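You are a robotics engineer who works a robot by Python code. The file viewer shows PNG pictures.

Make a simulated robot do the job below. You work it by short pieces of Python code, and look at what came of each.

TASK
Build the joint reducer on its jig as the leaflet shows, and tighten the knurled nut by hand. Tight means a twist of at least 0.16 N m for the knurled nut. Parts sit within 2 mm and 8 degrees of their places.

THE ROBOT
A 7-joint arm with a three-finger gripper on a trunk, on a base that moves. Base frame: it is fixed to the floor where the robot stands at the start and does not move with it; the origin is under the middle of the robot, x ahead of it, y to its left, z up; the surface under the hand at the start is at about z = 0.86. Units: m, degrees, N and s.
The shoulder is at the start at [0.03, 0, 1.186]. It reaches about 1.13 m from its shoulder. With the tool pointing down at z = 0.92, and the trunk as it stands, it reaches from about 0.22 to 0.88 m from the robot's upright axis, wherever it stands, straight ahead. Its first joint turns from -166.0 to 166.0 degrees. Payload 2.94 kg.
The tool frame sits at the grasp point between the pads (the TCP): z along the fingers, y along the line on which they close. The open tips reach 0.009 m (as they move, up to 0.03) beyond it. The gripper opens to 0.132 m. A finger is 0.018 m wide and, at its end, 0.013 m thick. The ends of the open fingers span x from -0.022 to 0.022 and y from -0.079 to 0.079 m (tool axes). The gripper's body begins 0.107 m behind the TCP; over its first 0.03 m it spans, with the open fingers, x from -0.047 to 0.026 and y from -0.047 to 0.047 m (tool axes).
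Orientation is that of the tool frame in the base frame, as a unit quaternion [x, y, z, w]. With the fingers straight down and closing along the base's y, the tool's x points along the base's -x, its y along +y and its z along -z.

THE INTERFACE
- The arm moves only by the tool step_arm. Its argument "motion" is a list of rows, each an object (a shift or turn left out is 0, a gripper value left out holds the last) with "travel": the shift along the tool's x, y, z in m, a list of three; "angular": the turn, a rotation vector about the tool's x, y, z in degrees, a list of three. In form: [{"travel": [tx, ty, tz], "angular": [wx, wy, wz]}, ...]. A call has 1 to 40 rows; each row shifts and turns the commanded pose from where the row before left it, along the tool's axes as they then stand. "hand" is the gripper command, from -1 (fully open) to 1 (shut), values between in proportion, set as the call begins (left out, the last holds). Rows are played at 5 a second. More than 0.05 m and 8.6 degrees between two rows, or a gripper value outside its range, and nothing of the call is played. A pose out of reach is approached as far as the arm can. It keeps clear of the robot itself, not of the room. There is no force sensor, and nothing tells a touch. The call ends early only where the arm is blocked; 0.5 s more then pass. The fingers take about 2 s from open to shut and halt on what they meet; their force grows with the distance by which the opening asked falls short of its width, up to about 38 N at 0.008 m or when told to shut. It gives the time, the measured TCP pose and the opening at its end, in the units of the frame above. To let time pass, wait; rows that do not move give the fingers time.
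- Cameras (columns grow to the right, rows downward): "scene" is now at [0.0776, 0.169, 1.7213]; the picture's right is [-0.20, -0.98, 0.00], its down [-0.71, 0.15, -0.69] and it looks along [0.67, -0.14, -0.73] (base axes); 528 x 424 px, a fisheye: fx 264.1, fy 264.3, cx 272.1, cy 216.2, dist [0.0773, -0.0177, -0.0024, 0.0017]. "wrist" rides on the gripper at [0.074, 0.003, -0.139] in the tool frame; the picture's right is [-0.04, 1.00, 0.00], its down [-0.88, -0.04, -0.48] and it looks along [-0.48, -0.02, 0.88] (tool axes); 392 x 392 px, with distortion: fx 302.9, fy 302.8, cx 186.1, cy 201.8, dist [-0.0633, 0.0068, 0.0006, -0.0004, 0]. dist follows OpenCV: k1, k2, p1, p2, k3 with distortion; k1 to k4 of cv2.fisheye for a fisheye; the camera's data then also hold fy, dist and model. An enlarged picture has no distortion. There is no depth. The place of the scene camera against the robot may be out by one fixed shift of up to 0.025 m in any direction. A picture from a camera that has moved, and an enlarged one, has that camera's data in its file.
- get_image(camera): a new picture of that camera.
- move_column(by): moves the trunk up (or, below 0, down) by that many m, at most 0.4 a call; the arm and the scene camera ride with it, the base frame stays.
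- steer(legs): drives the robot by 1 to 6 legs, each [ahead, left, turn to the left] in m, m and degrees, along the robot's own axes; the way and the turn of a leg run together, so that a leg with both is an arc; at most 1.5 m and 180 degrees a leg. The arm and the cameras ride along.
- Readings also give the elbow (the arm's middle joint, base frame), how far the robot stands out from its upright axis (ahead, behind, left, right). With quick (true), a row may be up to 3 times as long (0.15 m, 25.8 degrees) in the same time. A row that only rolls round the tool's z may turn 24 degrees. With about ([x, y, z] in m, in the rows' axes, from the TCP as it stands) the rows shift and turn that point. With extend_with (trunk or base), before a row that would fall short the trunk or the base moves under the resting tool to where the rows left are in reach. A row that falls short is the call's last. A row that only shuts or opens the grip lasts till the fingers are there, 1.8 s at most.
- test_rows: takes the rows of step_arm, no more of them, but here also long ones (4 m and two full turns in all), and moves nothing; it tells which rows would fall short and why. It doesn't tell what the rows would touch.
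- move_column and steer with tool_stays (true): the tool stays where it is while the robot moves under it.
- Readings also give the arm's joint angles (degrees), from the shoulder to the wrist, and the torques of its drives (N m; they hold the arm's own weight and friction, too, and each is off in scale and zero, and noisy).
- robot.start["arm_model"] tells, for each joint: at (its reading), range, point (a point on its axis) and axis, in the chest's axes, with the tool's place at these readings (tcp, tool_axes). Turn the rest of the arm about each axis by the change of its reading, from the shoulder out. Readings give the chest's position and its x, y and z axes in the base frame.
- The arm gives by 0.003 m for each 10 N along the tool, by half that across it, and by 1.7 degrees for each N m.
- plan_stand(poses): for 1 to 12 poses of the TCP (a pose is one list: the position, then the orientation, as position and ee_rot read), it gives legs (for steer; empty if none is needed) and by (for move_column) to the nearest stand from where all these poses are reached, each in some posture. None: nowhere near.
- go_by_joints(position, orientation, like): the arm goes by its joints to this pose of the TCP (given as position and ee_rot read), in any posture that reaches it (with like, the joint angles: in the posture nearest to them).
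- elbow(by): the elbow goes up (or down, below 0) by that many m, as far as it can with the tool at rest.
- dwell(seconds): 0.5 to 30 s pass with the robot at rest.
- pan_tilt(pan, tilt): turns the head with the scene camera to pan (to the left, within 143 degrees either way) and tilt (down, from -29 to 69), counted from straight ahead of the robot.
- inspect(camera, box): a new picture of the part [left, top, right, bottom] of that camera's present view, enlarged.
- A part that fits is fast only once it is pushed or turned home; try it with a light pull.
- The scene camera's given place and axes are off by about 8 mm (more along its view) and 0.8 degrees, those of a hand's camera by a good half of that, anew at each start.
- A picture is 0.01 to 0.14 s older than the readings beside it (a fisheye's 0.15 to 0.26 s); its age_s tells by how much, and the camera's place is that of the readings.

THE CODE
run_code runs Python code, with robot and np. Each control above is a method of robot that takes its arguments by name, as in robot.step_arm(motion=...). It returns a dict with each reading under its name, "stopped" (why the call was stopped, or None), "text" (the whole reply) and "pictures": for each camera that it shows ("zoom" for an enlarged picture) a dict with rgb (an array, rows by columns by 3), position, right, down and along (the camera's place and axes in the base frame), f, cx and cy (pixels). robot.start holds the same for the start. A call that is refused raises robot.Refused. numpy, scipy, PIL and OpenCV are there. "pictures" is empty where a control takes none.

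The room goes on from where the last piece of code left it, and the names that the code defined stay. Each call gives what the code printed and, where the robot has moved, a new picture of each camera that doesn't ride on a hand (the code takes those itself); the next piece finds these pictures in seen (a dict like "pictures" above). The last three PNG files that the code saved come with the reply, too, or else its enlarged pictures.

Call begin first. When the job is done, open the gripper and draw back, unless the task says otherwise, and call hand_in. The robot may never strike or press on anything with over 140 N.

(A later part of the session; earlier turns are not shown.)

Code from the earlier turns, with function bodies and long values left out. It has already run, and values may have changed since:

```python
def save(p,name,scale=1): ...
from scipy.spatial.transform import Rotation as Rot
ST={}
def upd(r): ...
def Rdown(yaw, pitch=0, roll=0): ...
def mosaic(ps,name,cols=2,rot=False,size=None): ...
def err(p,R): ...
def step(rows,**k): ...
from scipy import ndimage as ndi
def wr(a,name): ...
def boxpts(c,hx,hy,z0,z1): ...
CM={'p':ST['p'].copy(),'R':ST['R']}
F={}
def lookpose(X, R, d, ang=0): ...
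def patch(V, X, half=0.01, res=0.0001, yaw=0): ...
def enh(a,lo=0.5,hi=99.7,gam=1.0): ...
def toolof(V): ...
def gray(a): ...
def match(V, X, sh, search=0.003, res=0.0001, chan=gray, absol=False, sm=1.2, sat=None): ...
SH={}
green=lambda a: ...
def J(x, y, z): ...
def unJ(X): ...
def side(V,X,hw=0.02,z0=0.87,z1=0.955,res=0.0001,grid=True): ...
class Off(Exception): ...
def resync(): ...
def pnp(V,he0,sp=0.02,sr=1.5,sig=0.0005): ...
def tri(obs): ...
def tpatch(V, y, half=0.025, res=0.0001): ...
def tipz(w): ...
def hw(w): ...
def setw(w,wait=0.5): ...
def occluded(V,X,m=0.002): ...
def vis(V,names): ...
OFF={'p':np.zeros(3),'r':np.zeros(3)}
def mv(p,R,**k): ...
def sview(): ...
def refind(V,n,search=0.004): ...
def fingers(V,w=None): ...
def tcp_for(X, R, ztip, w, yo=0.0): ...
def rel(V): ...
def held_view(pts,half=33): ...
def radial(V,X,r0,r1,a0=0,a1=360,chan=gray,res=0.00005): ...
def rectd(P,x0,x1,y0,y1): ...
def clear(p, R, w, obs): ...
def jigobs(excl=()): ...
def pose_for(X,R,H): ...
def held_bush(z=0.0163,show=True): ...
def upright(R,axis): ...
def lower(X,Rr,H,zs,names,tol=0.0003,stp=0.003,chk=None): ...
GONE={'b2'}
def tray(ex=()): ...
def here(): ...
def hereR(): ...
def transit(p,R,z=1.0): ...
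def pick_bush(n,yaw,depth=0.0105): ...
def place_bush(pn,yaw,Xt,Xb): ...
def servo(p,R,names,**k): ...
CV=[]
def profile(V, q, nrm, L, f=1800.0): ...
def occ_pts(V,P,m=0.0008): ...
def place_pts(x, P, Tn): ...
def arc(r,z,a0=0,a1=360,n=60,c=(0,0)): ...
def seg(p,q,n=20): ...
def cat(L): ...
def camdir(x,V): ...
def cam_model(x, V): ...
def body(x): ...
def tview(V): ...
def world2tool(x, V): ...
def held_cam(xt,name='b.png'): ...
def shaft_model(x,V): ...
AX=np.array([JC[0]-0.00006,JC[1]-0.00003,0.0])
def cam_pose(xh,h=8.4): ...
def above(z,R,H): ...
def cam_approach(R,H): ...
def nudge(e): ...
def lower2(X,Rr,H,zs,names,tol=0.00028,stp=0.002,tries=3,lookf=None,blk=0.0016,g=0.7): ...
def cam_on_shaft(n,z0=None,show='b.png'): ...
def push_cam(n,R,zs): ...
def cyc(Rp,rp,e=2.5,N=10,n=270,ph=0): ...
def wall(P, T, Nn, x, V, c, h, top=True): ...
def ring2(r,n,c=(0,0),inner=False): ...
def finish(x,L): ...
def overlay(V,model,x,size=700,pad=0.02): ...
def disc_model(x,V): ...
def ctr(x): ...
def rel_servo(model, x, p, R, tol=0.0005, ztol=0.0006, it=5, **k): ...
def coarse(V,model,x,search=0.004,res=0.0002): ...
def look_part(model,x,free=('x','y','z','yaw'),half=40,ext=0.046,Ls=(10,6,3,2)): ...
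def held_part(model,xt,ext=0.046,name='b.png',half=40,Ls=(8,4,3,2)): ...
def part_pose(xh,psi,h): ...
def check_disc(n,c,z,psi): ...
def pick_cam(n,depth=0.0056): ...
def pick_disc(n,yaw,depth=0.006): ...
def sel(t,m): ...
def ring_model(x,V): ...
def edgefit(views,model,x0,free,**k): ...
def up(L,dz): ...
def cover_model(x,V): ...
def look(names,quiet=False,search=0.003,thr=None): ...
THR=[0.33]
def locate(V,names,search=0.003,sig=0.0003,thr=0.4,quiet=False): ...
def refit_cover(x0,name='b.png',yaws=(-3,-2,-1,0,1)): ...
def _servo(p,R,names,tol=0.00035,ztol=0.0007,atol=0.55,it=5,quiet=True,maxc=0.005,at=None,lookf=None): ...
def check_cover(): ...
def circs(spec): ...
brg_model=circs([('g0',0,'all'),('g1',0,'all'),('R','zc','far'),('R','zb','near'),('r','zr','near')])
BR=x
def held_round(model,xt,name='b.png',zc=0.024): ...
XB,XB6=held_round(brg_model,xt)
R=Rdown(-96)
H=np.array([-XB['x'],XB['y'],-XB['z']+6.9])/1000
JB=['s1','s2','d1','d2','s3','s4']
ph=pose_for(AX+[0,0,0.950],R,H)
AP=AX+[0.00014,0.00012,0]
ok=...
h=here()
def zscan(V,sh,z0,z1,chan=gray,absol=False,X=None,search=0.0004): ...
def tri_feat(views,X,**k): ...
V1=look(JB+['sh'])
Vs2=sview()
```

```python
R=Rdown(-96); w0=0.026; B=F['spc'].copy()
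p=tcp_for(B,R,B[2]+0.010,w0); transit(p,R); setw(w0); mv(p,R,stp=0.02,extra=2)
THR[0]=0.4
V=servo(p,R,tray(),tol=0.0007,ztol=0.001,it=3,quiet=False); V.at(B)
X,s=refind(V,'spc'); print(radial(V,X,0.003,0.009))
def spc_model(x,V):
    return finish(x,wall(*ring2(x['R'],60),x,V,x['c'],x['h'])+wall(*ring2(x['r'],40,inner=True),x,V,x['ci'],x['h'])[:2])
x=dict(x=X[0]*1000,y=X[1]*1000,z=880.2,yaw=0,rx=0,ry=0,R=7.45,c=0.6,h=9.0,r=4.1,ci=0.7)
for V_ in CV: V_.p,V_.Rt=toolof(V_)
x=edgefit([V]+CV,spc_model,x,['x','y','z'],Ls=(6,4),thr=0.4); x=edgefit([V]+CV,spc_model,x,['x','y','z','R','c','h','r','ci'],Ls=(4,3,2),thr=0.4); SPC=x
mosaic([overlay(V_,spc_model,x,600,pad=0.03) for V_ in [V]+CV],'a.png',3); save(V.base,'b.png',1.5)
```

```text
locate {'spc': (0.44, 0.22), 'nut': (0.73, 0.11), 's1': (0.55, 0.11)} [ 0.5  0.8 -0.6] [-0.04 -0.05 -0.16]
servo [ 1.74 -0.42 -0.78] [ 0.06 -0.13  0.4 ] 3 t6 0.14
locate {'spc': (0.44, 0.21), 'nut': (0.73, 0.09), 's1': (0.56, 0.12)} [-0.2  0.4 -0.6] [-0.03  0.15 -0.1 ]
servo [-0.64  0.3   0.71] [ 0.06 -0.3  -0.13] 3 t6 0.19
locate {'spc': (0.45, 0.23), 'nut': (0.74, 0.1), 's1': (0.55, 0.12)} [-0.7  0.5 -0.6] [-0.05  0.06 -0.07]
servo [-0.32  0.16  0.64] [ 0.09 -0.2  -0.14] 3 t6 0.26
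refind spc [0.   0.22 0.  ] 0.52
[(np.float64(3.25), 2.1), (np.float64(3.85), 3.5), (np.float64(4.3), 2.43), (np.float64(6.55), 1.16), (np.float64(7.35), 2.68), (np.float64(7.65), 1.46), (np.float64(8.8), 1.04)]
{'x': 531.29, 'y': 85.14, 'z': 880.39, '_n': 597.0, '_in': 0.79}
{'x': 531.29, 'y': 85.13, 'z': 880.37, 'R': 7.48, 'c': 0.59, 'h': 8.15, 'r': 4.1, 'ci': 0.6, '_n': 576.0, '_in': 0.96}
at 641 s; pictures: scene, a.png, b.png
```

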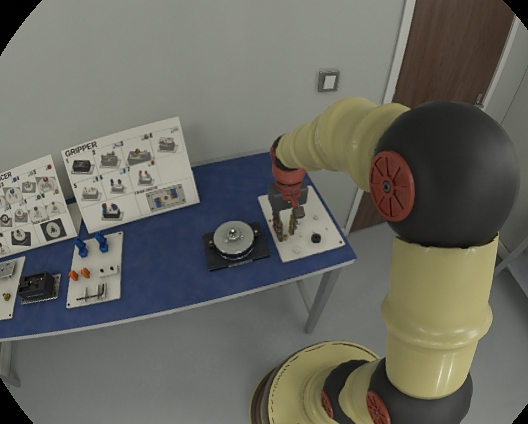

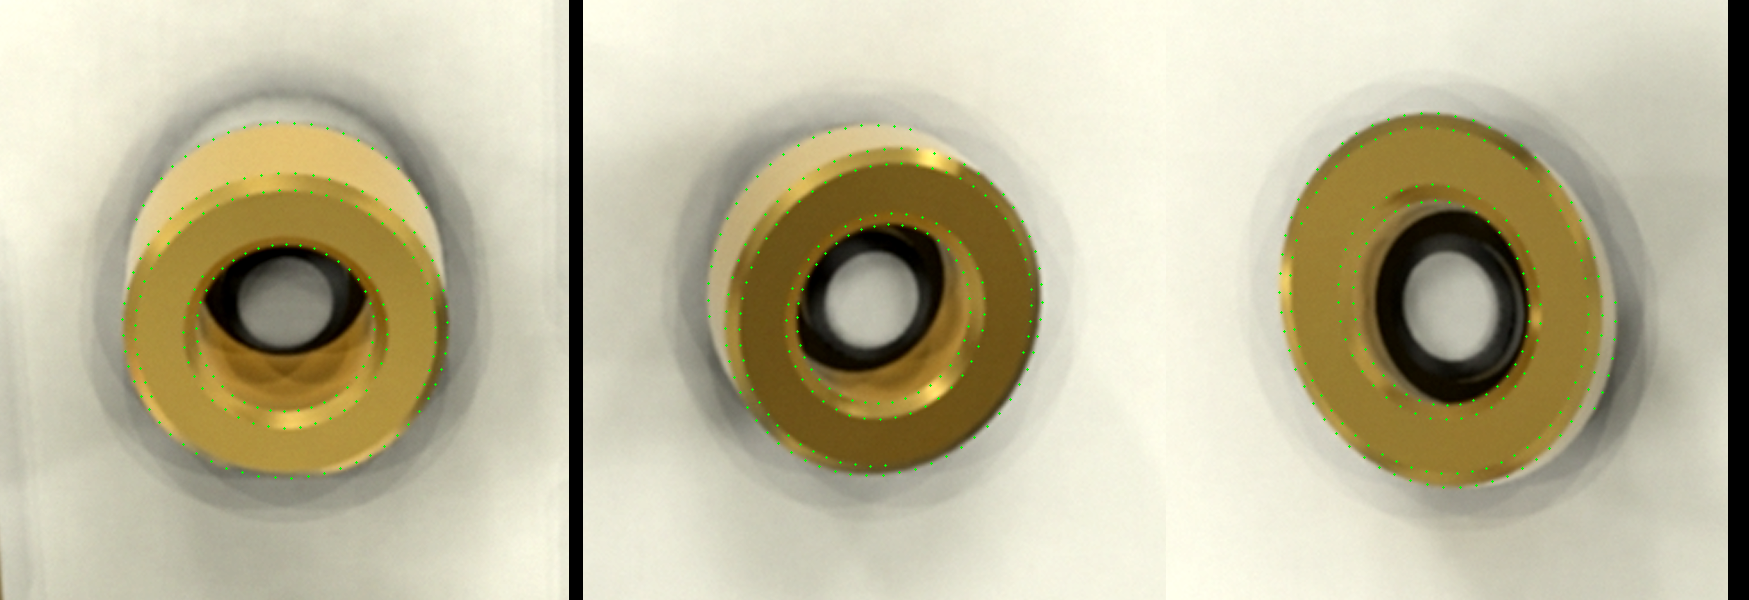

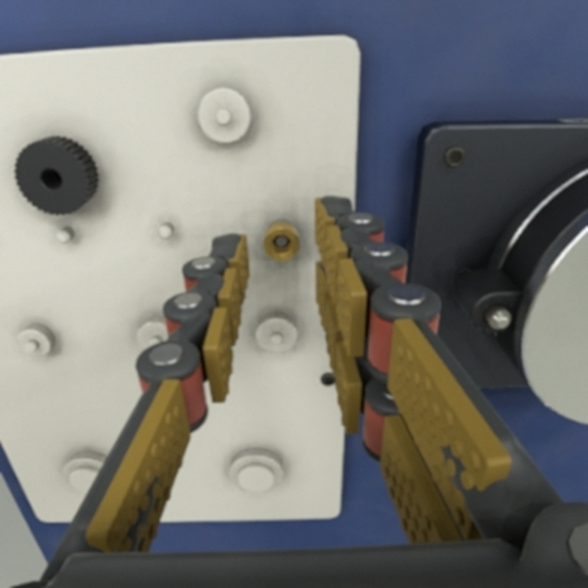

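```python
B=ctr(SPC); NS=['nut','s1','d1']
pg=tcp_for(B,R,B[2]-0.0055,0.0137,yo=0.0005)+R.apply([0.0003,0,0]); mv(pg,R,stp=0.006,extra=2)
V=servo(pg,R,NS,tol=0.0005,ztol=0.0006,it=5); V.at(B); x1=edgefit([V],spc_model,SPC,['x','y'],Ls=(6,3,2),thr=0.4)
assert x1['_in']>0.7 and np.linalg.norm(ctr(x1)-B)<0.001
setw(0.0175); print('w',setw(0.009))
V=look(NS); V.at(B); x1=edgefit([V],spc_model,coarse(V,spc_model,SPC,0.0015,0.0001),['x','y'],Ls=(6,3,2),thr=0.4); xt=world2tool(x1,V); print({k:round(xt[k],2) for k in('x','y','z')})
mv(pg+[0,0,0.010],R,stp=0.005); mv(pg+[0,0,0.05],R,extra=2); GONE.add('spc'); print('w',ST['w'])
XS,XS6=held_round(spc_model,xt)
```

```text
servo [-0.31 -0.8   0.98] [ 0.03 -0.2  -0.13] 2 t6 0.13
servo [0.16 0.31 0.26] [ 0.01 -0.12 -0.15] 2 t6 0.23
{'x': 531.24, 'y': 85.25, '_n': 187.0, '_in': 0.99}
w 0.0137
locate {'nut': (0.76, 0.02), 's1': (0.58, 0.06), 'd1': (0.46, 0.05)} [ 0.9  0.6 -0.2] [ 0.16 -0.09 -0.1 ]
{'x': 530.71, 'y': 84.52, '_n': 140.0, '_in': 0.94}
{'x': np.float64(0.18), 'y': np.float64(-0.26), 'z': np.float64(-21.4)}
w 0.0137
{'x': 0.17, 'y': -0.22, '_n': 145.0, '_in': 0.99}
{'x': 0.13, 'y': -0.22, 'z': -21.34, 'rx': 0.26, 'ry': -0.49, '_n': 145.0, '_in': 0.99}
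at 648 s; pictures: scene, b.png
```

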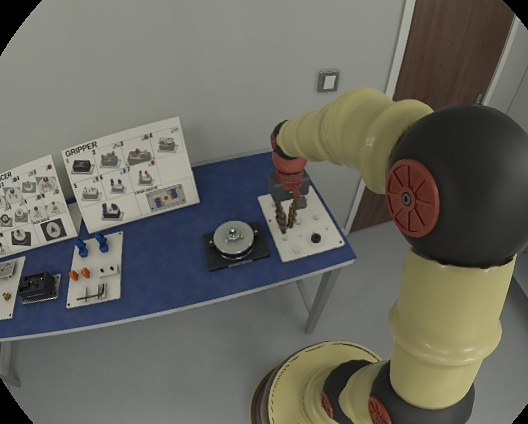

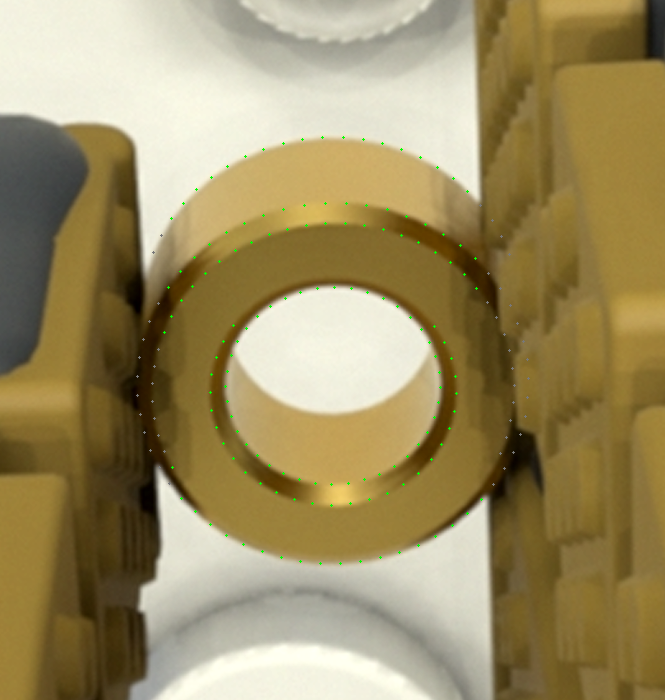

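```python
R=Rdown(-96); H=np.array([-XS['x'],XS['y'],-XS['z']+8.1])/1000; THR[0]=0.38
ph=pose_for(AX+[0,0,0.960],R,H); transit(ph,R,z=1.01); mv(ph,R,stp=0.015,extra=2)
V=servo(ph,R,JB,at=H,tol=0.0008,ztol=0.001,it=3)
ph=pose_for(AX+[0,0,0.950],R,H); mv(ph,R,stp=0.005,extra=2)
V=servo(ph,R,JB,at=H,tol=0.00035,ztol=0.001,it=7)
V,ok=lower2(AX,R,H,[0.9465,0.9445,0.942],JB,tol=0.00035,tries=2)
XS2,_=held_round(spc_model,XS); print(ok)
if ok and np.hypot(XS2['x']-XS['x'],XS2['y']-XS['y'])<0.3:
    V,ok=lower2(AX,R,H,[0.936,0.931,0.9288],JB,tol=0.0004,tries=1); print(ok)
```

```text
servo [-1.05  0.02  0.83] [ 0.12 -0.4  -0.18] 4 t6 0.26
servo [-0.24  0.5   0.23] [ 0.28 -0.01 -0.18] 5 t6 0.26
servo [ 0.31  1.07 -1.18] [ 0.25  0.02 -0.2 ] 5 t6 0.21
servo [-0.52 -0.17  0.38] [ 0.26  0.01 -0.22] 5 t6 0.26
servo [0.53 0.36 0.05] [ 0.23  0.02 -0.18] 5 t6 0.17
servo [-0.33 -0.28  0.29] [ 0.21  0.01 -0.2 ] 5 t6 0.18
servo [ 0.68  0.14 -0.05] [ 0.26  0.   -0.18] 5 t6 0.17
servo [-0.04 -0.19 -0.7 ] [ 0.25 -0.01 -0.19] 5 t6 0.27
z 946.5 err [ 0.19 -0.26  0.34] [ 0.21  0.04 -0.2 ] 5 w 0.0137 [-19.11, -20.23, -13.37]
z 944.5 err [-0.39 -0.04  0.62] [ 0.32 -0.04 -0.2 ] 5 w 0.0137 [-19.5, -19.83, -12.35]
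z 944.5 err [-0.38 -0.07  0.59] [ 0.32 -0.05 -0.2 ] 5 w 0.0137 [-19.68, -20.18, -12.46]
z 944.5 err [0.38 0.08 0.23] [ 0.27  0.05 -0.21] 5 w 0.0137 [-19.6, -20.63, -12.84]
z 942.0 err [-0.24 -0.1  -0.63] [ 0.24  0.02 -0.19] 5 w 0.0137 [-19.51, -20.07, -12.65]
{'x': 0.18, 'y': -0.22, '_n': 143.0, '_in': 0.97}
{'x': 0.03, 'y': -0.22, 'z': -21.05, 'rx': 0.24, 'ry': -0.1, '_n': 143.0, '_in': 0.96}
True
z 936.0 err [0.12 0.37 0.47] [ 0.16 -0.   -0.19] 5 w 0.0137 [-19.41, -20.78, -13.05]
z 931.0 err [ 0.25 -0.03  0.4 ] [ 0.26  0.04 -0.19] 5 w 0.0137 [-19.8, -20.35, -12.35]
z 928.8 err [ 0.1   0.38 -0.12] [ 0.12 -0.   -0.19] 5 w 0.0137 [-18.75, -20.47, -13.29]
True
at 665 s; pictures: scene, b.png
```

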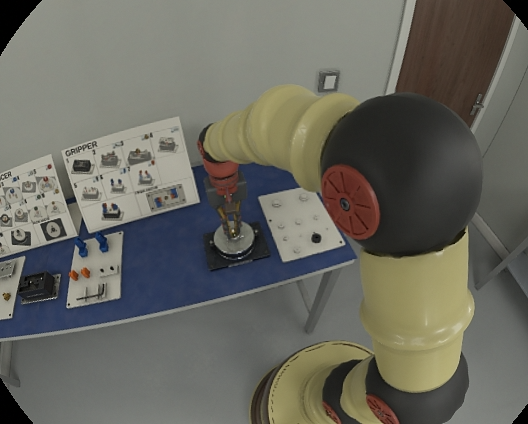

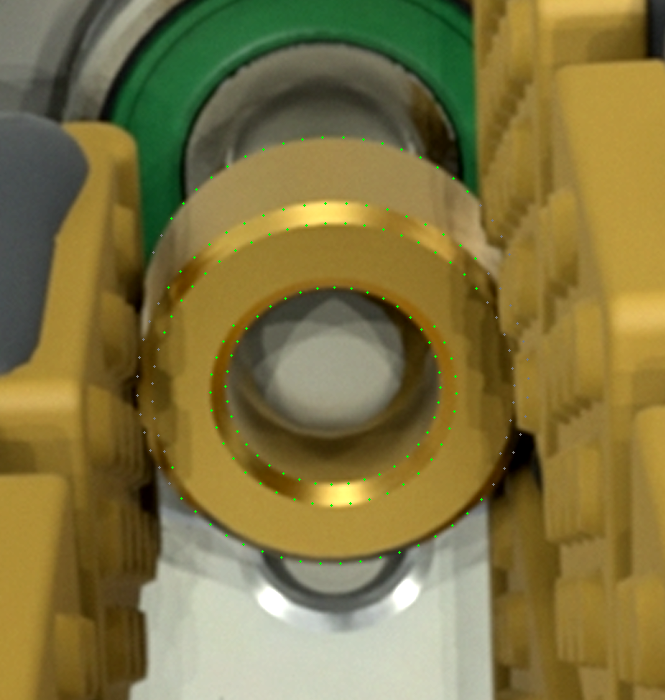

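```python
print(setw(0.024,0.8)); h=here(); mv([h[0],h[1],0.995],R,stp=0.012,extra=2); setw(0.11)
R=Rdown(-96,25); p=lookpose(J(0,0,0.93),R,0.235,8); print(p); mv(p,R,extra=3)
V=look(JB+['sh']); V.at(AX+[0,0,0.935])
x=dict(SPC); x.update(x=AX[0]*1000,y=AX[1]*1000,z=936.2); x=edgefit([V],spc_model,x,['z'],Ls=(10,5,3),thr=0.4)
xb_=dict(BR); xb_.update(x=AX[0]*1000,y=AX[1]*1000,z=927.8); xb_=edgefit([V],circs([('g1',0,'near')]),xb_,['z'],Ls=(8,4,3))
wr(side(V,AX,0.022,0.905,0.955,0.00005),'a.png')
mv(np.array([p[0],p[1],1.01]),Rdown(-96))
```

```text
0.0237
[0.68446308 0.08862126 1.00008126]
locate {'s1': (0.57, 0.02), 's2': (0.54, 0.07), 'd1': (0.4, 0.07), 'd2': (0.45, 0.19), 's3': (0.59, 0.08), 's4': (0.55, 0.06), 'sh': (0.43, 0.07)} [-0.1  1.  -1. ] [ 0.04  0.05 -0.02]
{'z': 936.29, '_n': 176.0, '_in': 0.45}
{'z': 926.67, '_n': 30.0, '_in': 0.53}
at 673 s; pictures: scene, a.png
```

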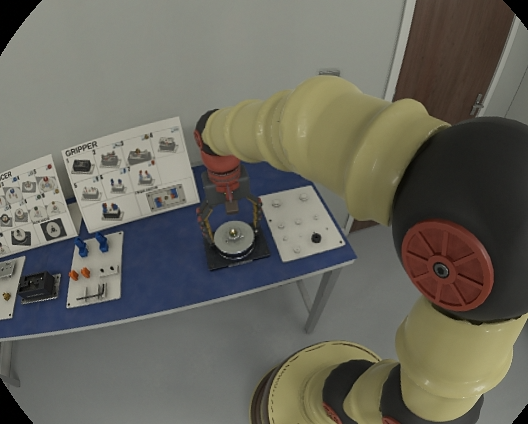

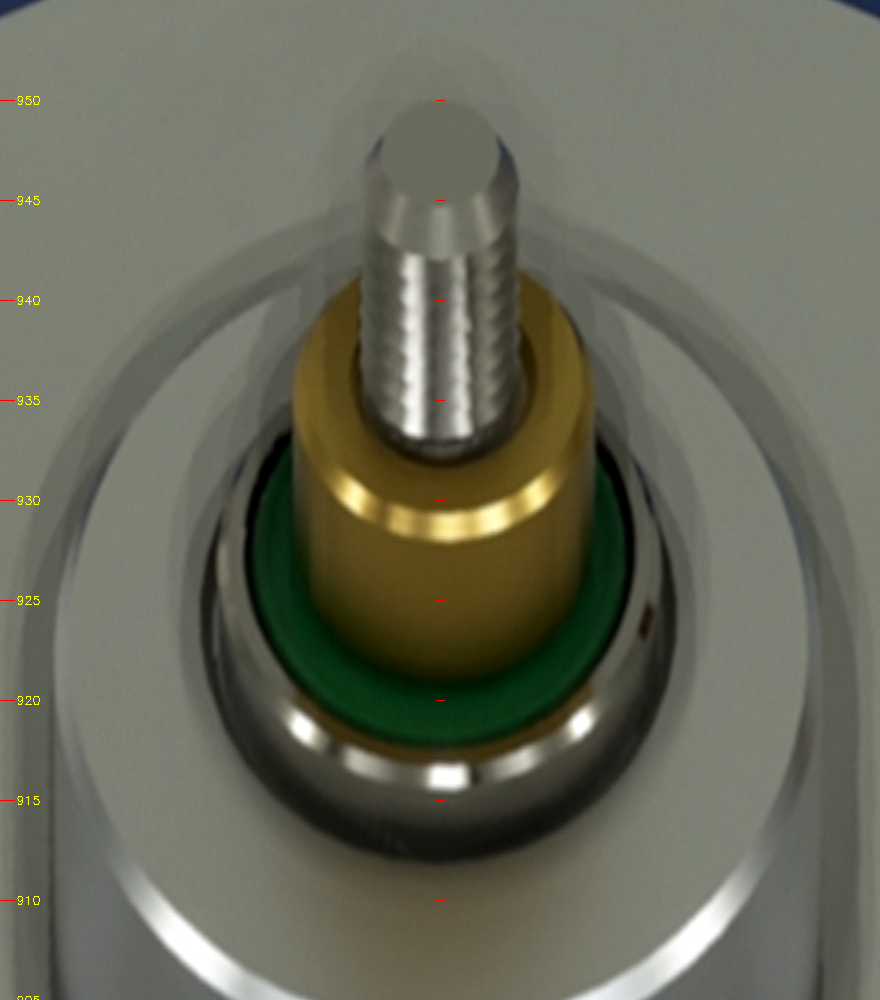

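```python
R=Rdown(-107); w0=0.042; B=F['nut'].copy(); THR[0]=0.4
p=tcp_for(B,R,B[2]+0.010,w0); transit(p,R); setw(w0); mv(p,R,stp=0.02,extra=2)
V=servo(p,R,tray(),tol=0.0007,ztol=0.001,it=3,quiet=False); V.at(B); VN=V
X,s=refind(V,'nut'); print(radial(V,X,0.002,0.016))
wr(enh(V.img(boxpts(B,0.02,0.02,0.865,0.877),size=900),gam=0.6),'a.png'); save(V.base,'b.png',1.5)
P=gray(patch(V,X,0.016,0.00005)); n=P.shape[0]//2; a=np.radians(np.arange(0,360,0.25)); 
I=ndi.map_coordinates(P,[n-0.0145*np.sin(a)/0.00005,n+0.0145*np.cos(a)/0.00005],order=1); sp=np.abs(np.fft.rfft(I-I.mean())); print('teeth',sp[15:80].argmax()+15)
```

```text
locate {'t2': (0.93, 0.02), 'nut': (0.65, 0.03)} [-0.6  1.1 -0.6] [0.07 0.06 0.08]
servo [ 1.4  -0.71  1.62] [-0.17  0.   -0.35] 2 t6 0.12
locate {'t2': (0.92, 0.02), 'nut': (0.64, 0.02)} [-0.  -0.2 -1. ] [0.   0.   0.06]
servo [ 0.4   0.52 -0.2 ] [-0.19  0.14 -0.44] 2 t6 0.16
refind nut [ 0.02 -0.02  0.  ] 0.83
[(np.float64(4.25), 3.55), (np.float64(14.45), 1.18), (np.float64(14.9), 2.77), (np.float64(15.7), 1.09)]
teeth 37
at 679 s; pictures: scene, a.png, b.png
```

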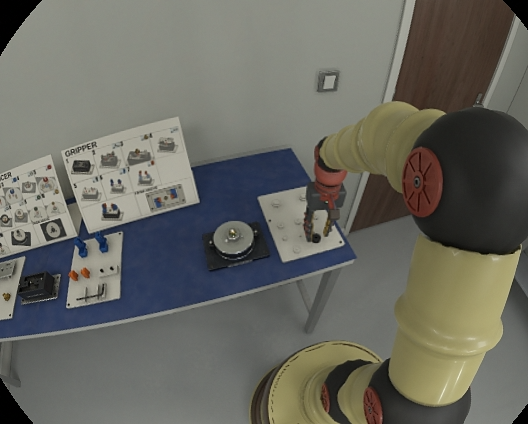

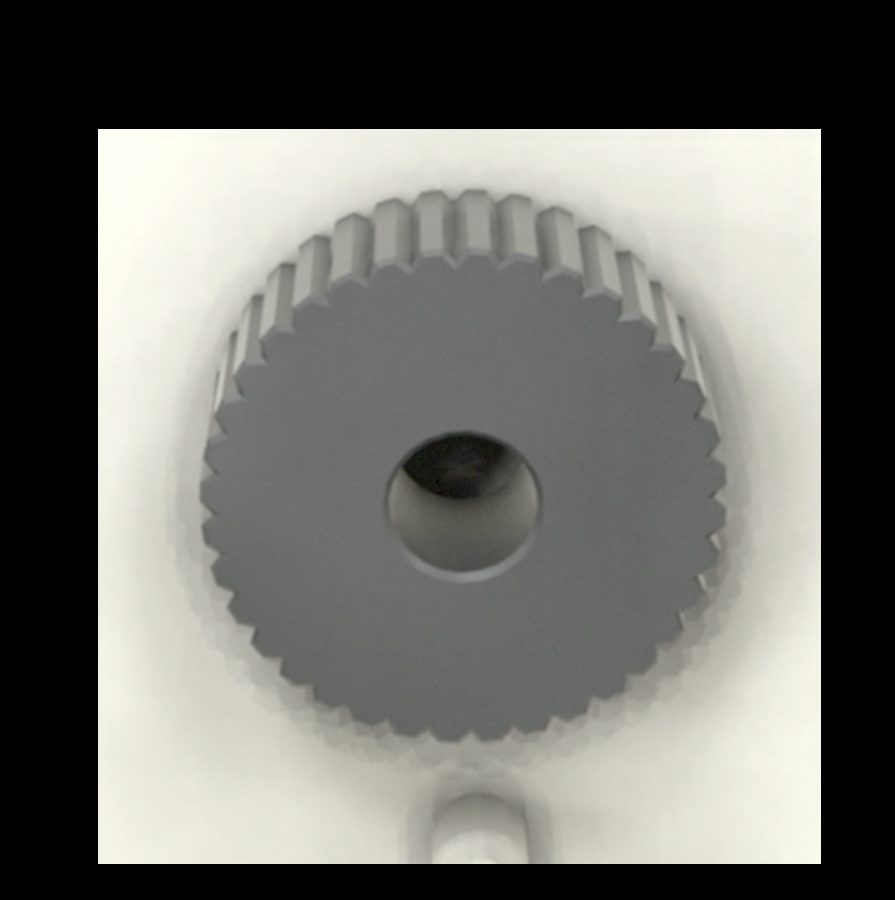

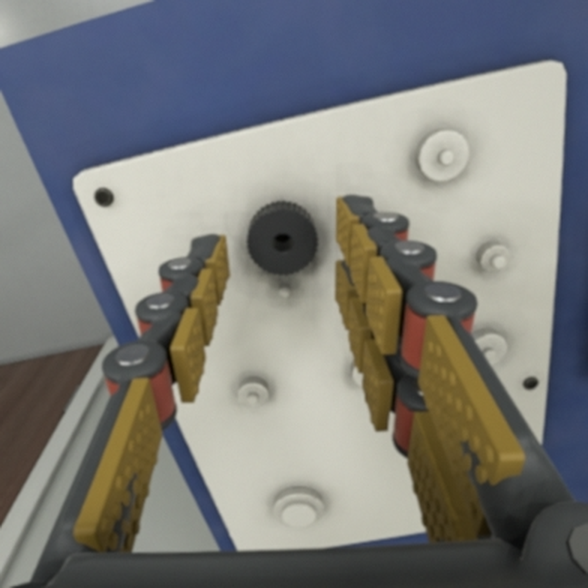

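```python
TP=360/37
def nut_model(x,V):
    Ps=[];Ts=[];Ns=[]
    for k in range(37):
        a=np.radians(k*TP); er=np.array([np.cos(a),np.sin(a)]); et=np.array([-er[1],er[0]])
        Ps+=[er*x['R']]; Ts+=[et]; Ns+=[er]
    w=wall(np.array(Ps),np.array(Ts),np.array(Ns),x,V,x['c'],x['h']); L=[w[0],w[2]]
    Ps=[];Ts=[];Ns=[]
    for k in range(37):
        for s in(1,-1):
            a=np.radians(k*TP); er=np.array([np.cos(a),np.sin(a)]); et=np.array([-er[1],er[0]])
            p0=er*x['R']+s*et*0.62; b=a+s*np.radians(TP/2); p1=np.array([np.cos(b),np.sin(b)])*(x['R']-x['dn']); t=(p1-p0)/np.linalg.norm(p1-p0); n_=np.array([t[1],-t[0]])*s
            Ps+=[(p0+p1)/2]; Ts+=[t]; Ns+=[n_]
    L+=wall(np.array(Ps),np.array(Ts),np.array(Ns),x,V,x['c'],x['h'])[:1]
    L+=wall(*ring2(x['r'],50,inner=True),x,V,x['ci'],x['h'])[:2]
    return finish(x,L)
def tooth_phase(V,X):
    P=gray(patch(V,X-[0,0,0.0003],0.016,0.00005)); n=P.shape[0]//2; cd=np.degrees(np.arctan2(V.C[1]-X[1],V.C[0]-X[0])); a=np.radians(cd+180+np.arange(-45,45,0.1))
    I=np.mean([ndi.map_coordinates(P,[n-r*np.sin(a)/0.00005,n+r*np.cos(a)/0.00005],order=1) for r in(0.0145,0.0147)],0); I=(I-ndi.gaussian_filter1d(I,100))*np.hanning(len(I))
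    return (np.degrees(np.angle(np.sum(-I*np.exp(37j*a))))/37)%TP
x=dict(x=X[0]*1000,y=X[1]*1000,z=876.9,yaw=tooth_phase(V,X),rx=0,ry=0,R=15.0,c=0.4,h=12,r=4.1,ci=0.4,dn=0.75)
x=edgefit([V],nut_model,x,['x','y','yaw'],Ls=(4,3),thr=0.3); x=edgefit([V],nut_model,x,['x','y','yaw','R','h','r','ci','dn'],Ls=(3,2,2),thr=0.3); NUT=x
wr(overlay(V,nut_model,x,800),'a.png')
B=ctr(NUT); NS=['t2','nut']
pg=tcp_for(B,R,B[2]-0.0075,0.0293,yo=0.0003)+R.apply([0.0003,0,0]); mv(pg,R,stp=0.006,extra=2)
V=servo(pg,R,NS,tol=0.0005,ztol=0.0007,it=5); X,s=refind(V,'nut'); assert s>0.5 and np.linalg.norm(X-F['nut'])<0.001
setw(0.0335); print('w',setw(0.025))
V=look(['t2','nut']); X,s=refind(V,'nut'); x1=dict(NUT); x1.update(x=X[0]*1000,y=X[1]*1000); x1['yaw']=tooth_phase(V,ctr(x1)); x1=edgefit([V],nut_model,x1,['x','y','yaw'],Ls=(4,3,2),thr=0.3); xt=world2tool(x1,V); print({k:round(xt[k],2) for k in('x','y','z')})
mv(pg+[0,0,0.010],R,stp=0.005); mv(pg+[0,0,0.05],R,extra=2); GONE.add('nut'); print('w',ST['w'])
def held_nut(xt,name='b.png',full=True):
    T=held_view([[0,0,0.024]]); xh=edgefit([T],nut_model,xt,['x','y','yaw'],Ls=(4,3,2),thr=0.3)
    x6=edgefit([T],nut_model,xh,['x','y','z','yaw','rx','ry'],Ls=(3,2),thr=0.3); wr(overlay(T,nut_model,x6,800),name); return xh,x6
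XN,XN6=held_nut(xt)
```

```text
{'x': 444.9, 'y': 125.82, 'yaw': 5.42, '_n': 198.0, '_in': 0.37}
{'x': 444.9, 'y': 125.78, 'yaw': 4.55, 'R': 15.17, 'h': 10.35, 'r': 4.24, 'ci': -0.0, 'dn': 0.54, '_n': 193.0, '_in': 0.77}
servo [-0.67  0.34  0.18] [-0.07  0.04 -0.38] 2 t6 0.18
servo [-0.26  0.12 -0.4 ] [-0.06  0.04 -0.41] 2 t6 0.2
refind nut [0.02 0.02 0.  ] 0.84
w 0.0294
locate {'t2': (0.92, 0.06), 'nut': (0.66, 0.06)} [-1.1  0.8 -0.6] [0.07 0.14 0.21]
refind nut [-0.06 -0.06  0.  ] 0.84
{'x': 445.03, 'y': 125.76, 'yaw': 4.48, '_n': 160.0, '_in': 0.76}
{'x': np.float64(0.5), 'y': np.float64(-0.41), 'z': np.float64(-21.27)}
w 0.0294
{'x': 0.56, 'y': -0.4, 'yaw': 110.89, '_n': 164.0, '_in': 0.83}
{'x': 0.55, 'y': -0.4, 'z': -21.13, 'yaw': 110.96, 'rx': 0.2, 'ry': 1.38, '_n': 170.0, '_in': 0.85}
at 686 s; pictures: scene, a.png, b.png
```

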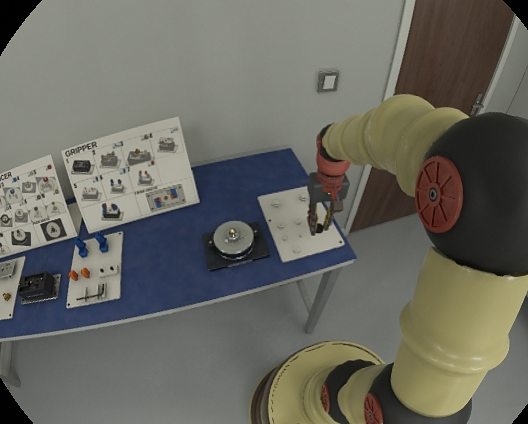

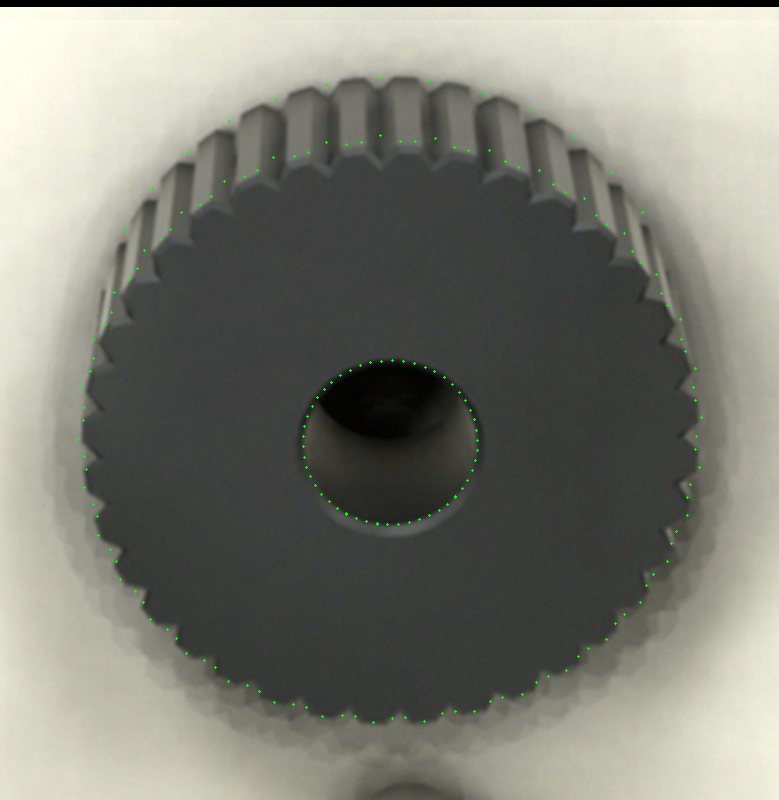

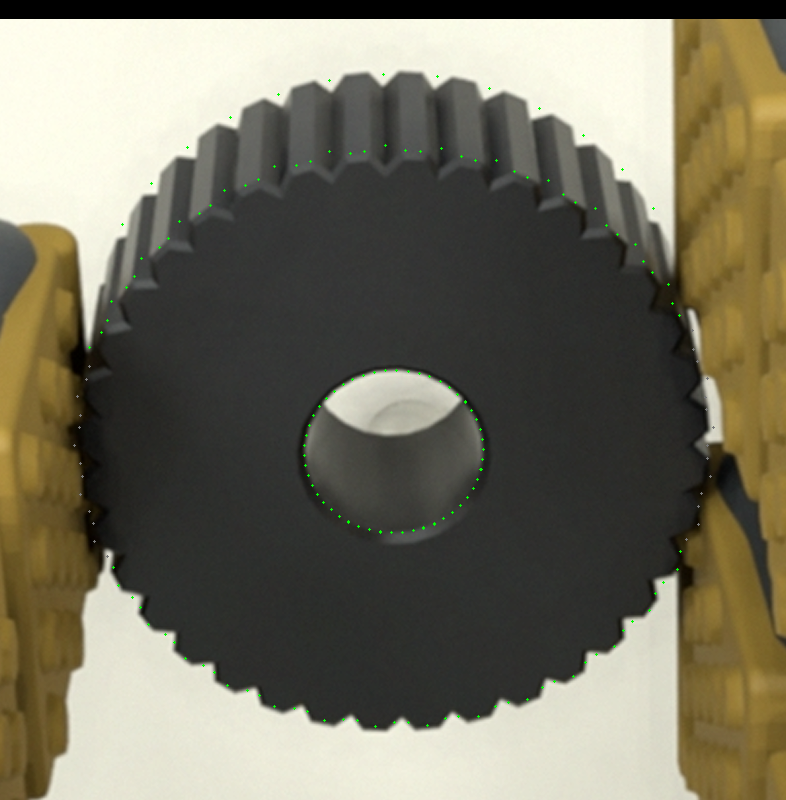

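```python
x=dict(NUT); x.update(yaw=NUT['yaw']+TP/2,R=15.0,c=0.45,h=12,r=4.2,ci=0.45,dn=0.75,z=877.05)
x=edgefit([VN],nut_model,x,['x','y','yaw'],Ls=(3,3),thr=0.3); x=edgefit([VN],nut_model,x,['x','y','yaw','R','h','r','ci','dn','c'],Ls=(3,2,2),thr=0.3); NUT=x
edgefit([VN],nut_model,x,['x','y','z','yaw','rx','ry'],Ls=(3,2),thr=0.3)
wr(overlay(VN,nut_model,x,800),'a.png')
xt=dict(NUT); xt.update(x=XN['x'],y=XN['y'],z=XN['z']+0.15,yaw=XN['yaw']+TP/2)
XN,XN6=held_nut(xt)
```

```text
{'x': 444.86, 'y': 125.62, 'yaw': 9.74, '_n': 181.0, '_in': 0.7}
{'x': 444.85, 'y': 125.63, 'yaw': 9.9, 'R': 14.9, 'h': 12.55, 'r': 4.21, 'ci': 0.4, 'dn': 0.73, 'c': 0.53, '_n': 176.0, '_in': 0.81}
{'x': 444.85, 'y': 125.61, 'z': 877.02, 'yaw': 9.85, 'rx': 0.08, 'ry': 0.06, '_n': 181.0, '_in': 0.82}
{'x': 0.71, 'y': -0.4, 'yaw': 116.06, '_n': 151.0, '_in': 0.87}
{'x': 0.72, 'y': -0.4, 'z': -21.13, 'yaw': 116.17, 'rx': -0.01, 'ry': 0.15, '_n': 152.0, '_in': 0.88}
at 686 s; pictures: a.png, b.png
```

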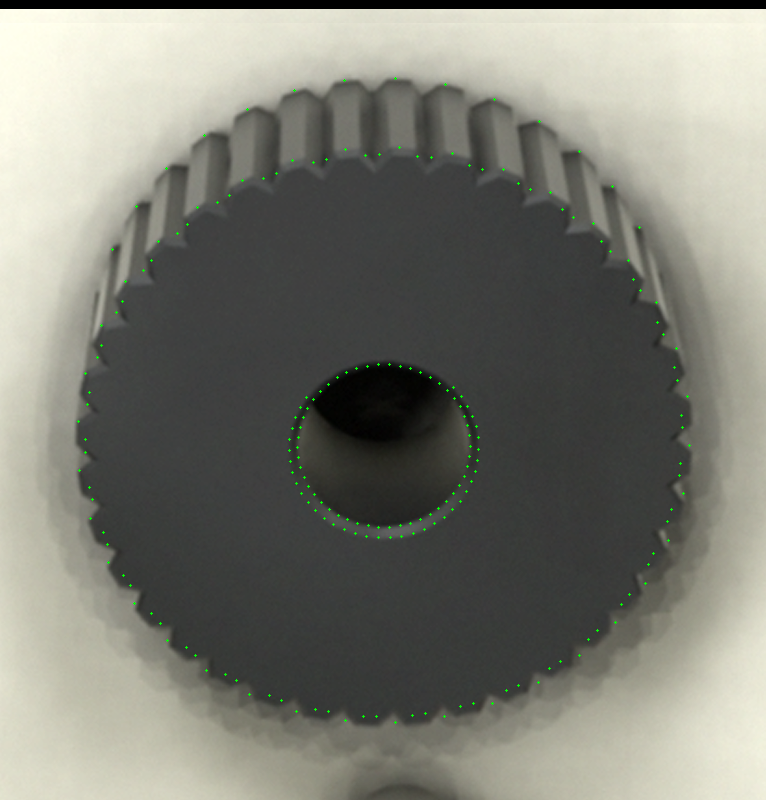

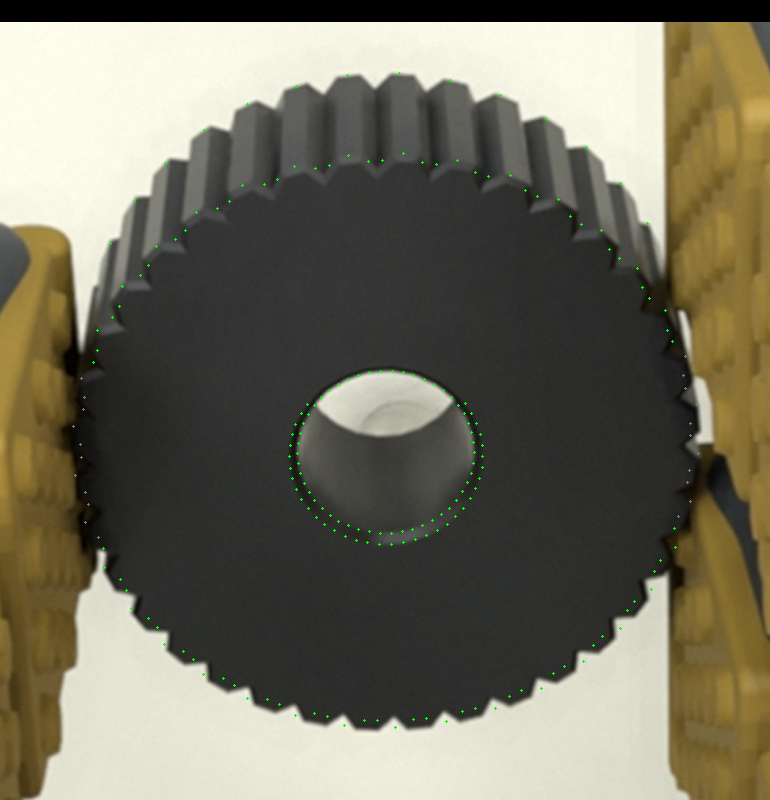

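```python
HN=np.array([-XN['x'],XN['y'],-XN['z']+12.2])/1000; THR[0]=0.38
YAW=[None]
def npose(z,yaw): return pose_for(AX+[0,0,z],Rdown(yaw),HN)
def twist(yaw,z,astep=8.0,extra=2):
    # helix about the nut's axis, from YAW[0] to yaw; z is the nut's bottom
    y0=YAW[0]; z0=here()[2]-HN[2]; n=int(max(1,np.ceil(abs(yaw-y0)/astep))); rows=[]; p=CM['p']; Rc=CM['R']
    for i in range(1,n+1):
        y=y0+(yaw-y0)*i/n; p1=npose(z0+(z-z0)*i/n,y)+OFF['p']; R1=Rot.from_rotvec(OFF['r'])*Rdown(y)
        rows.append({'travel':[float(v) for v in Rc.inv().apply(p1-p)],'angular':[float(v) for v in np.degrees((Rc.inv()*R1).as_rotvec())]}); p,Rc=p1,R1
    rows+=[{'travel':[0,0,0]}]*extra
    while rows:
        r=step(rows[:40]); rows=rows[40:]
        if r['stopped'] or 'short' in r['text']: print(r['text']); resync(); raise Off('stopped')
    CM['p']=p; CM['R']=Rc; YAW[0]=yaw
    e,a=err(p,Rc)
    if np.linalg.norm(e)>9 or np.linalg.norm(a)>3: print(r['text'],e,a); raise Off('mismatch')
    return r
def torq(n=4):
    t=[ST['r']['joint torques']]
    for i in range(n-1): t.append(upd(robot.dwell(seconds=0.5))['joint torques'])
    return np.array(t)
def nstat(z,names=None):
    V=look(names or JB,quiet=True); e=AX+[0,0,z]-V.p-V.Rt.apply(HN); V.e=e; t=ST['r']['joint torques']
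    print('yaw %.0f z %.2f'%(YAW[0],z*1000),'err',(e*1000).round(2),np.degrees((Rdown(YAW[0])*V.Rt.inv()).as_rotvec()).round(2),len(V.obs),'w',ST['w'],'t',t[1:4],t[5:],'J7',ST['r']['joint angles'][6]); return V
transit(npose(0.96,-96),Rdown(-96),z=1.01); YAW[0]=-96
twist(76,0.975); mv(npose(0.96,76),Rdown(76),stp=0.01,extra=2)
V=servo(npose(0.96,76),Rdown(76),JB,at=HN,tol=0.0005,ztol=0.001,it=4,quiet=False)
for y in (30,-15,-60,-105,-150,-195,-238):
    twist(y,0.96); nstat(0.96); print(torq()[:,6])
```

```text
locate {'d2': (0.45, 0.21), 's3': (0.56, 0.06), 's4': (0.53, 0.2)} [-0.   0.2 -1.2] [0.17 0.1  0.04]
servo [ 0.26  0.86 -0.98] [-0.07  0.29  0.18] 3 t6 0.09
locate {'d2': (0.44, 0.18), 's3': (0.55, 0.06), 's4': (0.53, 0.17)} [-0.  -0.8 -0.7] [ 0.07  0.07 -0.  ]
servo [ 0.42  0.01 -0.28] [-0.    0.26  0.18] 3 t6 0.27
yaw 30 z 960.00 err [ 0.59 -1.12 -0.49] [-0.03  0.05 -0.17] 3 w 0.0294 t [-18.86, -20.6, -13.72] [0.31, 0.07] J7 -112.2
[0.07 0.11 0.15 0.14]
yaw -15 z 960.00 err [-0.8  -1.4  -0.36] [-0.01  0.02 -0.33] 3 w 0.0294 t [-18.69, -20.12, -13.53] [0.15, 0.1] J7 -67.2
[0.1  0.09 0.11 0.13]
yaw -60 z 960.00 err [-1.83 -1.18 -0.14] [-0.04  0.02  0.01] 3 w 0.0294 t [-19.32, -20.16, -13.15] [0.14, 0.12] J7 -21.8
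[0.12 0.11 0.09 0.13]
yaw -105 z 960.00 err [-1.66 -0.18  0.41] [-0.05 -0.   -0.11] 3 w 0.0294 t [-18.88, -20.87, -13.71] [0.21, 0.16] J7 23.0
[0.16 0.1  0.11 0.15]
yaw -150 z 960.00 err [-2.   -0.17  0.21] [-0.04 -0.09 -0.05] 4 w 0.0294 t [-19.46, -20.53, -13.47] [0.15, 0.1] J7 68.3
[0.1  0.11 0.13 0.14]
yaw -195 z 960.00 err [-0.17  0.04 -0.06] [0.15 0.46 0.06] 2 w 0.0294 t [-19.15, -20.6, -13.64] [0.2, 0.11] J7 112.6
[0.11 0.11 0.13 0.09]
yaw -238 z 960.00 err [ 0.39  0.98 -0.08] [-0.11  0.13 -0.35] 3 w 0.0294 t [-19.87, -20.56, -13.43] [0.09, 0.11] J7 155.7
[0.11 0.1  0.12 0.12]
at 720 s; pictures: scene, 3816_zoom.png, 3817_zoom.png, 3818_zoom.png
```

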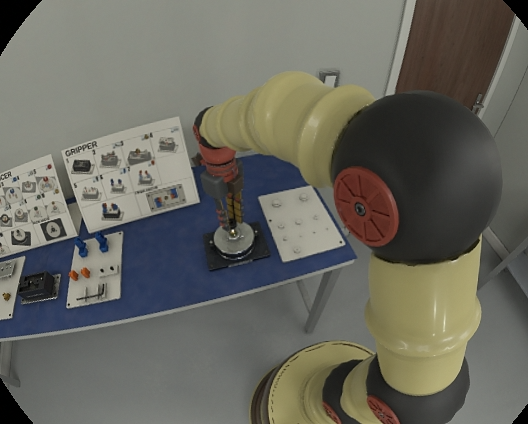

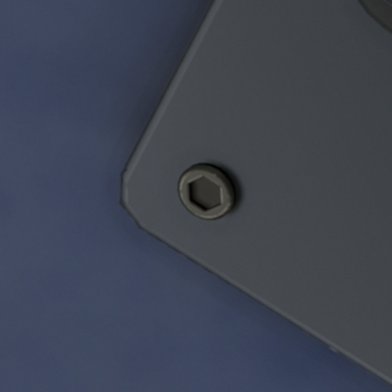

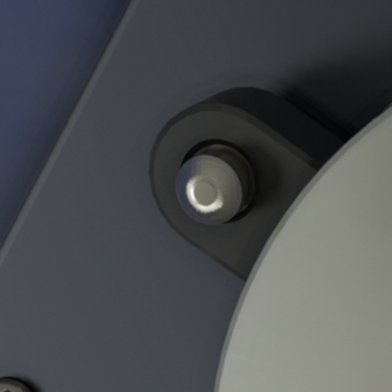

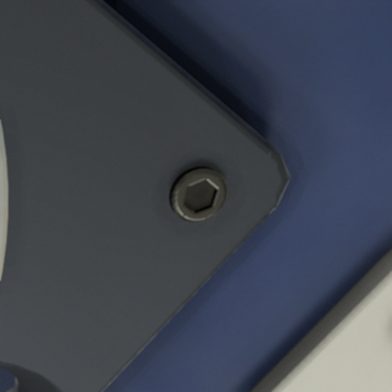

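```python
D=np.array([[76,0.42,0.01],[30,0.59,-1.12],[-15,-0.8,-1.4],[-60,-1.83,-1.18],[-105,-1.66,-0.18],[-150,-2.0,-0.17],[-195,-0.17,0.04],[-238,0.39,0.98]])
def fitro(D):
    z=D[:,1]+1j*D[:,2]; A=np.c_[np.ones(len(D)),np.exp(1j*np.radians(D[:,0]))]; s=np.linalg.lstsq(A,z,rcond=None)[0]; print(s,np.abs(A@s-z).round(2)); return s
s=fitro(D); RO=[s[1]/1000]
OFF['p']=OFF['p']+np.array([s[0].real,s[0].imag,0])/1000
def npose(z,yaw):
    v=RO[0]*np.exp(1j*np.radians(yaw)); return pose_for(AX+[0,0,z],Rdown(yaw),HN)+[v.real,v.imag,0]
D2=[]
twist(76,0.96)
for y in (76,30,-15,-60,-105,-150,-195,-238):
    if y!=76: twist(y,0.96)
    V=nstat(0.96); D2.append([y,*(V.e[:2]*1000)])
s=fitro(np.array(D2))
```

```text
[-0.62850374-0.38321478j  0.36795976-1.08349279j] [0.31 0.36 0.28 0.45 0.3  0.74 0.89 0.56]
yaw 76 z 960.00 err [-0.49  1.46  0.11] [-0.12 -0.02 -0.15] 3 w 0.0294 t [-19.14, -20.96, -13.53] [0.22, 0.11] J7 -158.2
yaw 30 z 960.00 err [-0.53  0.56  0.04] [-0.16 -0.05 -0.06] 4 w 0.0294 t [-19.49, -20.23, -13.07] [0.13, 0.11] J7 -112.1
yaw -15 z 960.00 err [-0.24  0.07  0.49] [0.03 0.28 0.02] 3 w 0.029 t [-18.74, -20.83, -13.67] [0.31, 0.1] J7 -67.3
yaw -60 z 960.00 err [-0.19 -0.25  0.58] [ 0.11  0.43 -0.25] 3 w 0.029 t [-18.77, -20.46, -13.8] [0.3, 0.12] J7 -22.7
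yaw -105 z 960.00 err [ 0.46  0.5  -0.37] [-0.14 -0.06 -0.37] 3 w 0.029 t [-19.32, -20.23, -13.65] [0.2, 0.06] J7 22.6
yaw -150 z 960.00 err [ 0.42 -1.52  0.55] [ 0.32  0.32 -0.03] 4 w 0.029 t [-18.71, -20.41, -13.67] [0.22, 0.12] J7 67.7
yaw -195 z 960.00 err [-0.02  0.1   0.55] [-0.12  0.28  0.03] 3 w 0.029 t [-19.65, -20.42, -13.26] [0.08, 0.1] J7 113.1
yaw -238 z 960.00 err [-0.25 -0.97  0.74] [0.07 0.2  0.03] 3 w 0.029 t [-19.96, -20.32, -13.16] [0.12, 0.13] J7 156.2
[-0.10451788-0.00468871j  0.01740186+0.47203901j] [1.34 0.25 0.46 0.69 0.65 1.14 0.6  0.78]
at 741 s; pictures: scene, 3866_zoom.png, 3867_zoom.png, 3868_zoom.png
```

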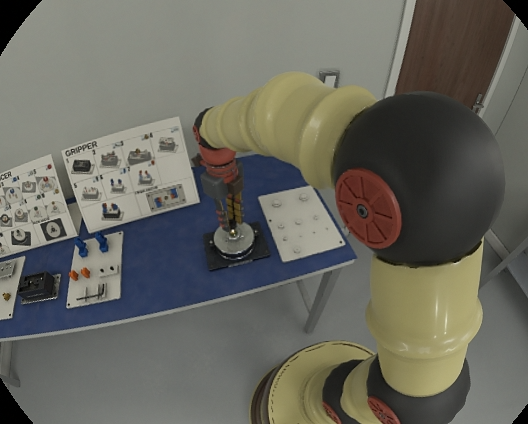

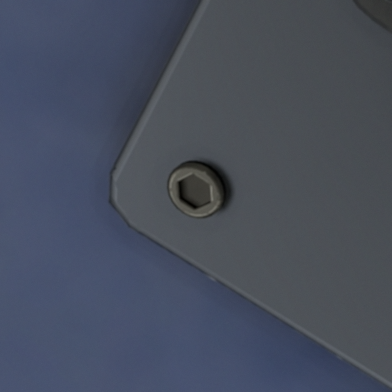

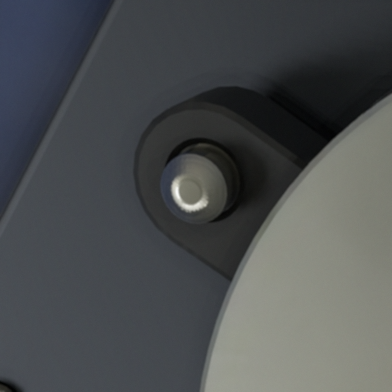

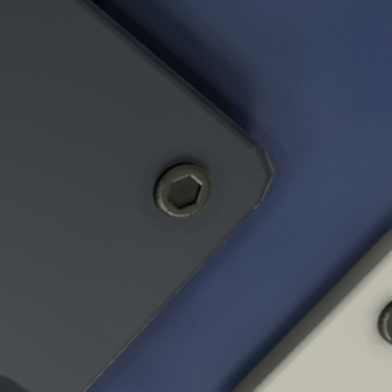

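```python
RO[0]=RO[0]+0.5*s[1]/1000
twist(76,0.96)
XN2,_=held_nut(XN)
HN=np.array([-XN2['x'],XN2['y'],-XN2['z']+12.2])/1000
def nmove(z,extra=2): mv(npose(z,YAW[0]),Rdown(YAW[0]),stp=0.002,extra=extra)
def ncentre(z,tol=0.0004,it=5,fixz=True):
    for i in range(it+1):
        V=nstat(z); e=V.e.copy()
        if not fixz: e[2]=0
        if (np.linalg.norm(e[:2])<tol and abs(e[2])<0.0007) or i==it: return V
        assert len(V.obs)>=2 and np.linalg.norm(e)<0.004
        nudge(e*0.7)
nmove(0.950); V=ncentre(0.950,0.00035,7)
for z in (0.9465,0.945,0.9435,0.942):
    nmove(z); V=ncentre(z,0.0005,1,False)
    if V.e[2]<-0.0013: break
XN3,_=held_nut(XN2)
```

```text
{'x': 0.66, 'y': -0.39, 'yaw': 116.5, '_n': 153.0, '_in': 0.88}
{'x': 0.71, 'y': -0.38, 'z': -21.23, 'yaw': 116.54, 'rx': 0.05, 'ry': 0.37, '_n': 157.0, '_in': 0.89}
yaw 76 z 950.00 err [-1.14 -0.07  0.15] [-0.33  0.11  0.33] 3 w 0.029 t [-19.83, -20.73, -13.2] [0.33, 0.15] J7 -157.7
yaw 76 z 950.00 err [-0.59  0.14  0.15] [-0.25  0.01  0.28] 3 w 0.029 t [-19.35, -20.43, -13.37] [0.18, 0.14] J7 -157.7
yaw 76 z 950.00 err [-0.16 -0.67  0.  ] [-0.18 -0.02  0.29] 3 w 0.029 t [-19.03, -20.53, -13.86] [0.29, 0.2] J7 -157.8
yaw 76 z 950.00 err [-0.07  0.26 -0.14] [-0.21  0.    0.31] 3 w 0.029 t [-19.66, -20.53, -13.05] [0.14, 0.15] J7 -157.8
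yaw 76 z 946.50 err [ 0.61 -0.35 -0.57] [-0.13  0.03  0.3 ] 3 w 0.029 t [-18.68, -20.53, -13.65] [0.3, 0.11] J7 -157.9
yaw 76 z 946.50 err [ 0.49 -0.2  -0.54] [-0.14  0.    0.29] 3 w 0.029 t [-19.6, -20.69, -13.41] [0.2, 0.14] J7 -157.9
yaw 76 z 945.00 err [-0.36 -0.25  0.4 ] [-0.23  0.01  0.28] 3 w 0.029 t [-19.72, -20.44, -13.26] [0.2, 0.17] J7 -157.8
yaw 76 z 943.50 err [-0.58  0.35  0.54] [-0.19  0.05  0.31] 3 w 0.029 t [-19.85, -20.81, -13.23] [0.32, 0.16] J7 -157.7
yaw 76 z 943.50 err [-0.57  0.22  0.52] [-0.18  0.08  0.31] 3 w 0.029 t [-19.46, -20.48, -13.54] [0.16, 0.15] J7 -157.7
yaw 76 z 942.00 err [-0.47  0.17 -0.01] [-0.19 -0.14  0.3 ] 3 w 0.029 t [-19.83, -20.45, -13.37] [0.1, 0.16] J7 -157.6
yaw 76 z 942.00 err [-0.49  0.19 -0.02] [-0.28 -0.11  0.3 ] 3 w 0.029 t [-19.31, -21.52, -14.93] [-0.45, 0.08] J7 -157.7
{'x': 0.4, 'y': -0.37, 'yaw': 116.59, '_n': 155.0, '_in': 0.83}
{'x': 0.68, 'y': -0.36, 'z': -21.81, 'yaw': 116.65, 'rx': -0.38, 'ry': 0.2, '_n': 150.0, '_in': 0.82}
at 760 s; pictures: scene, b.png
```

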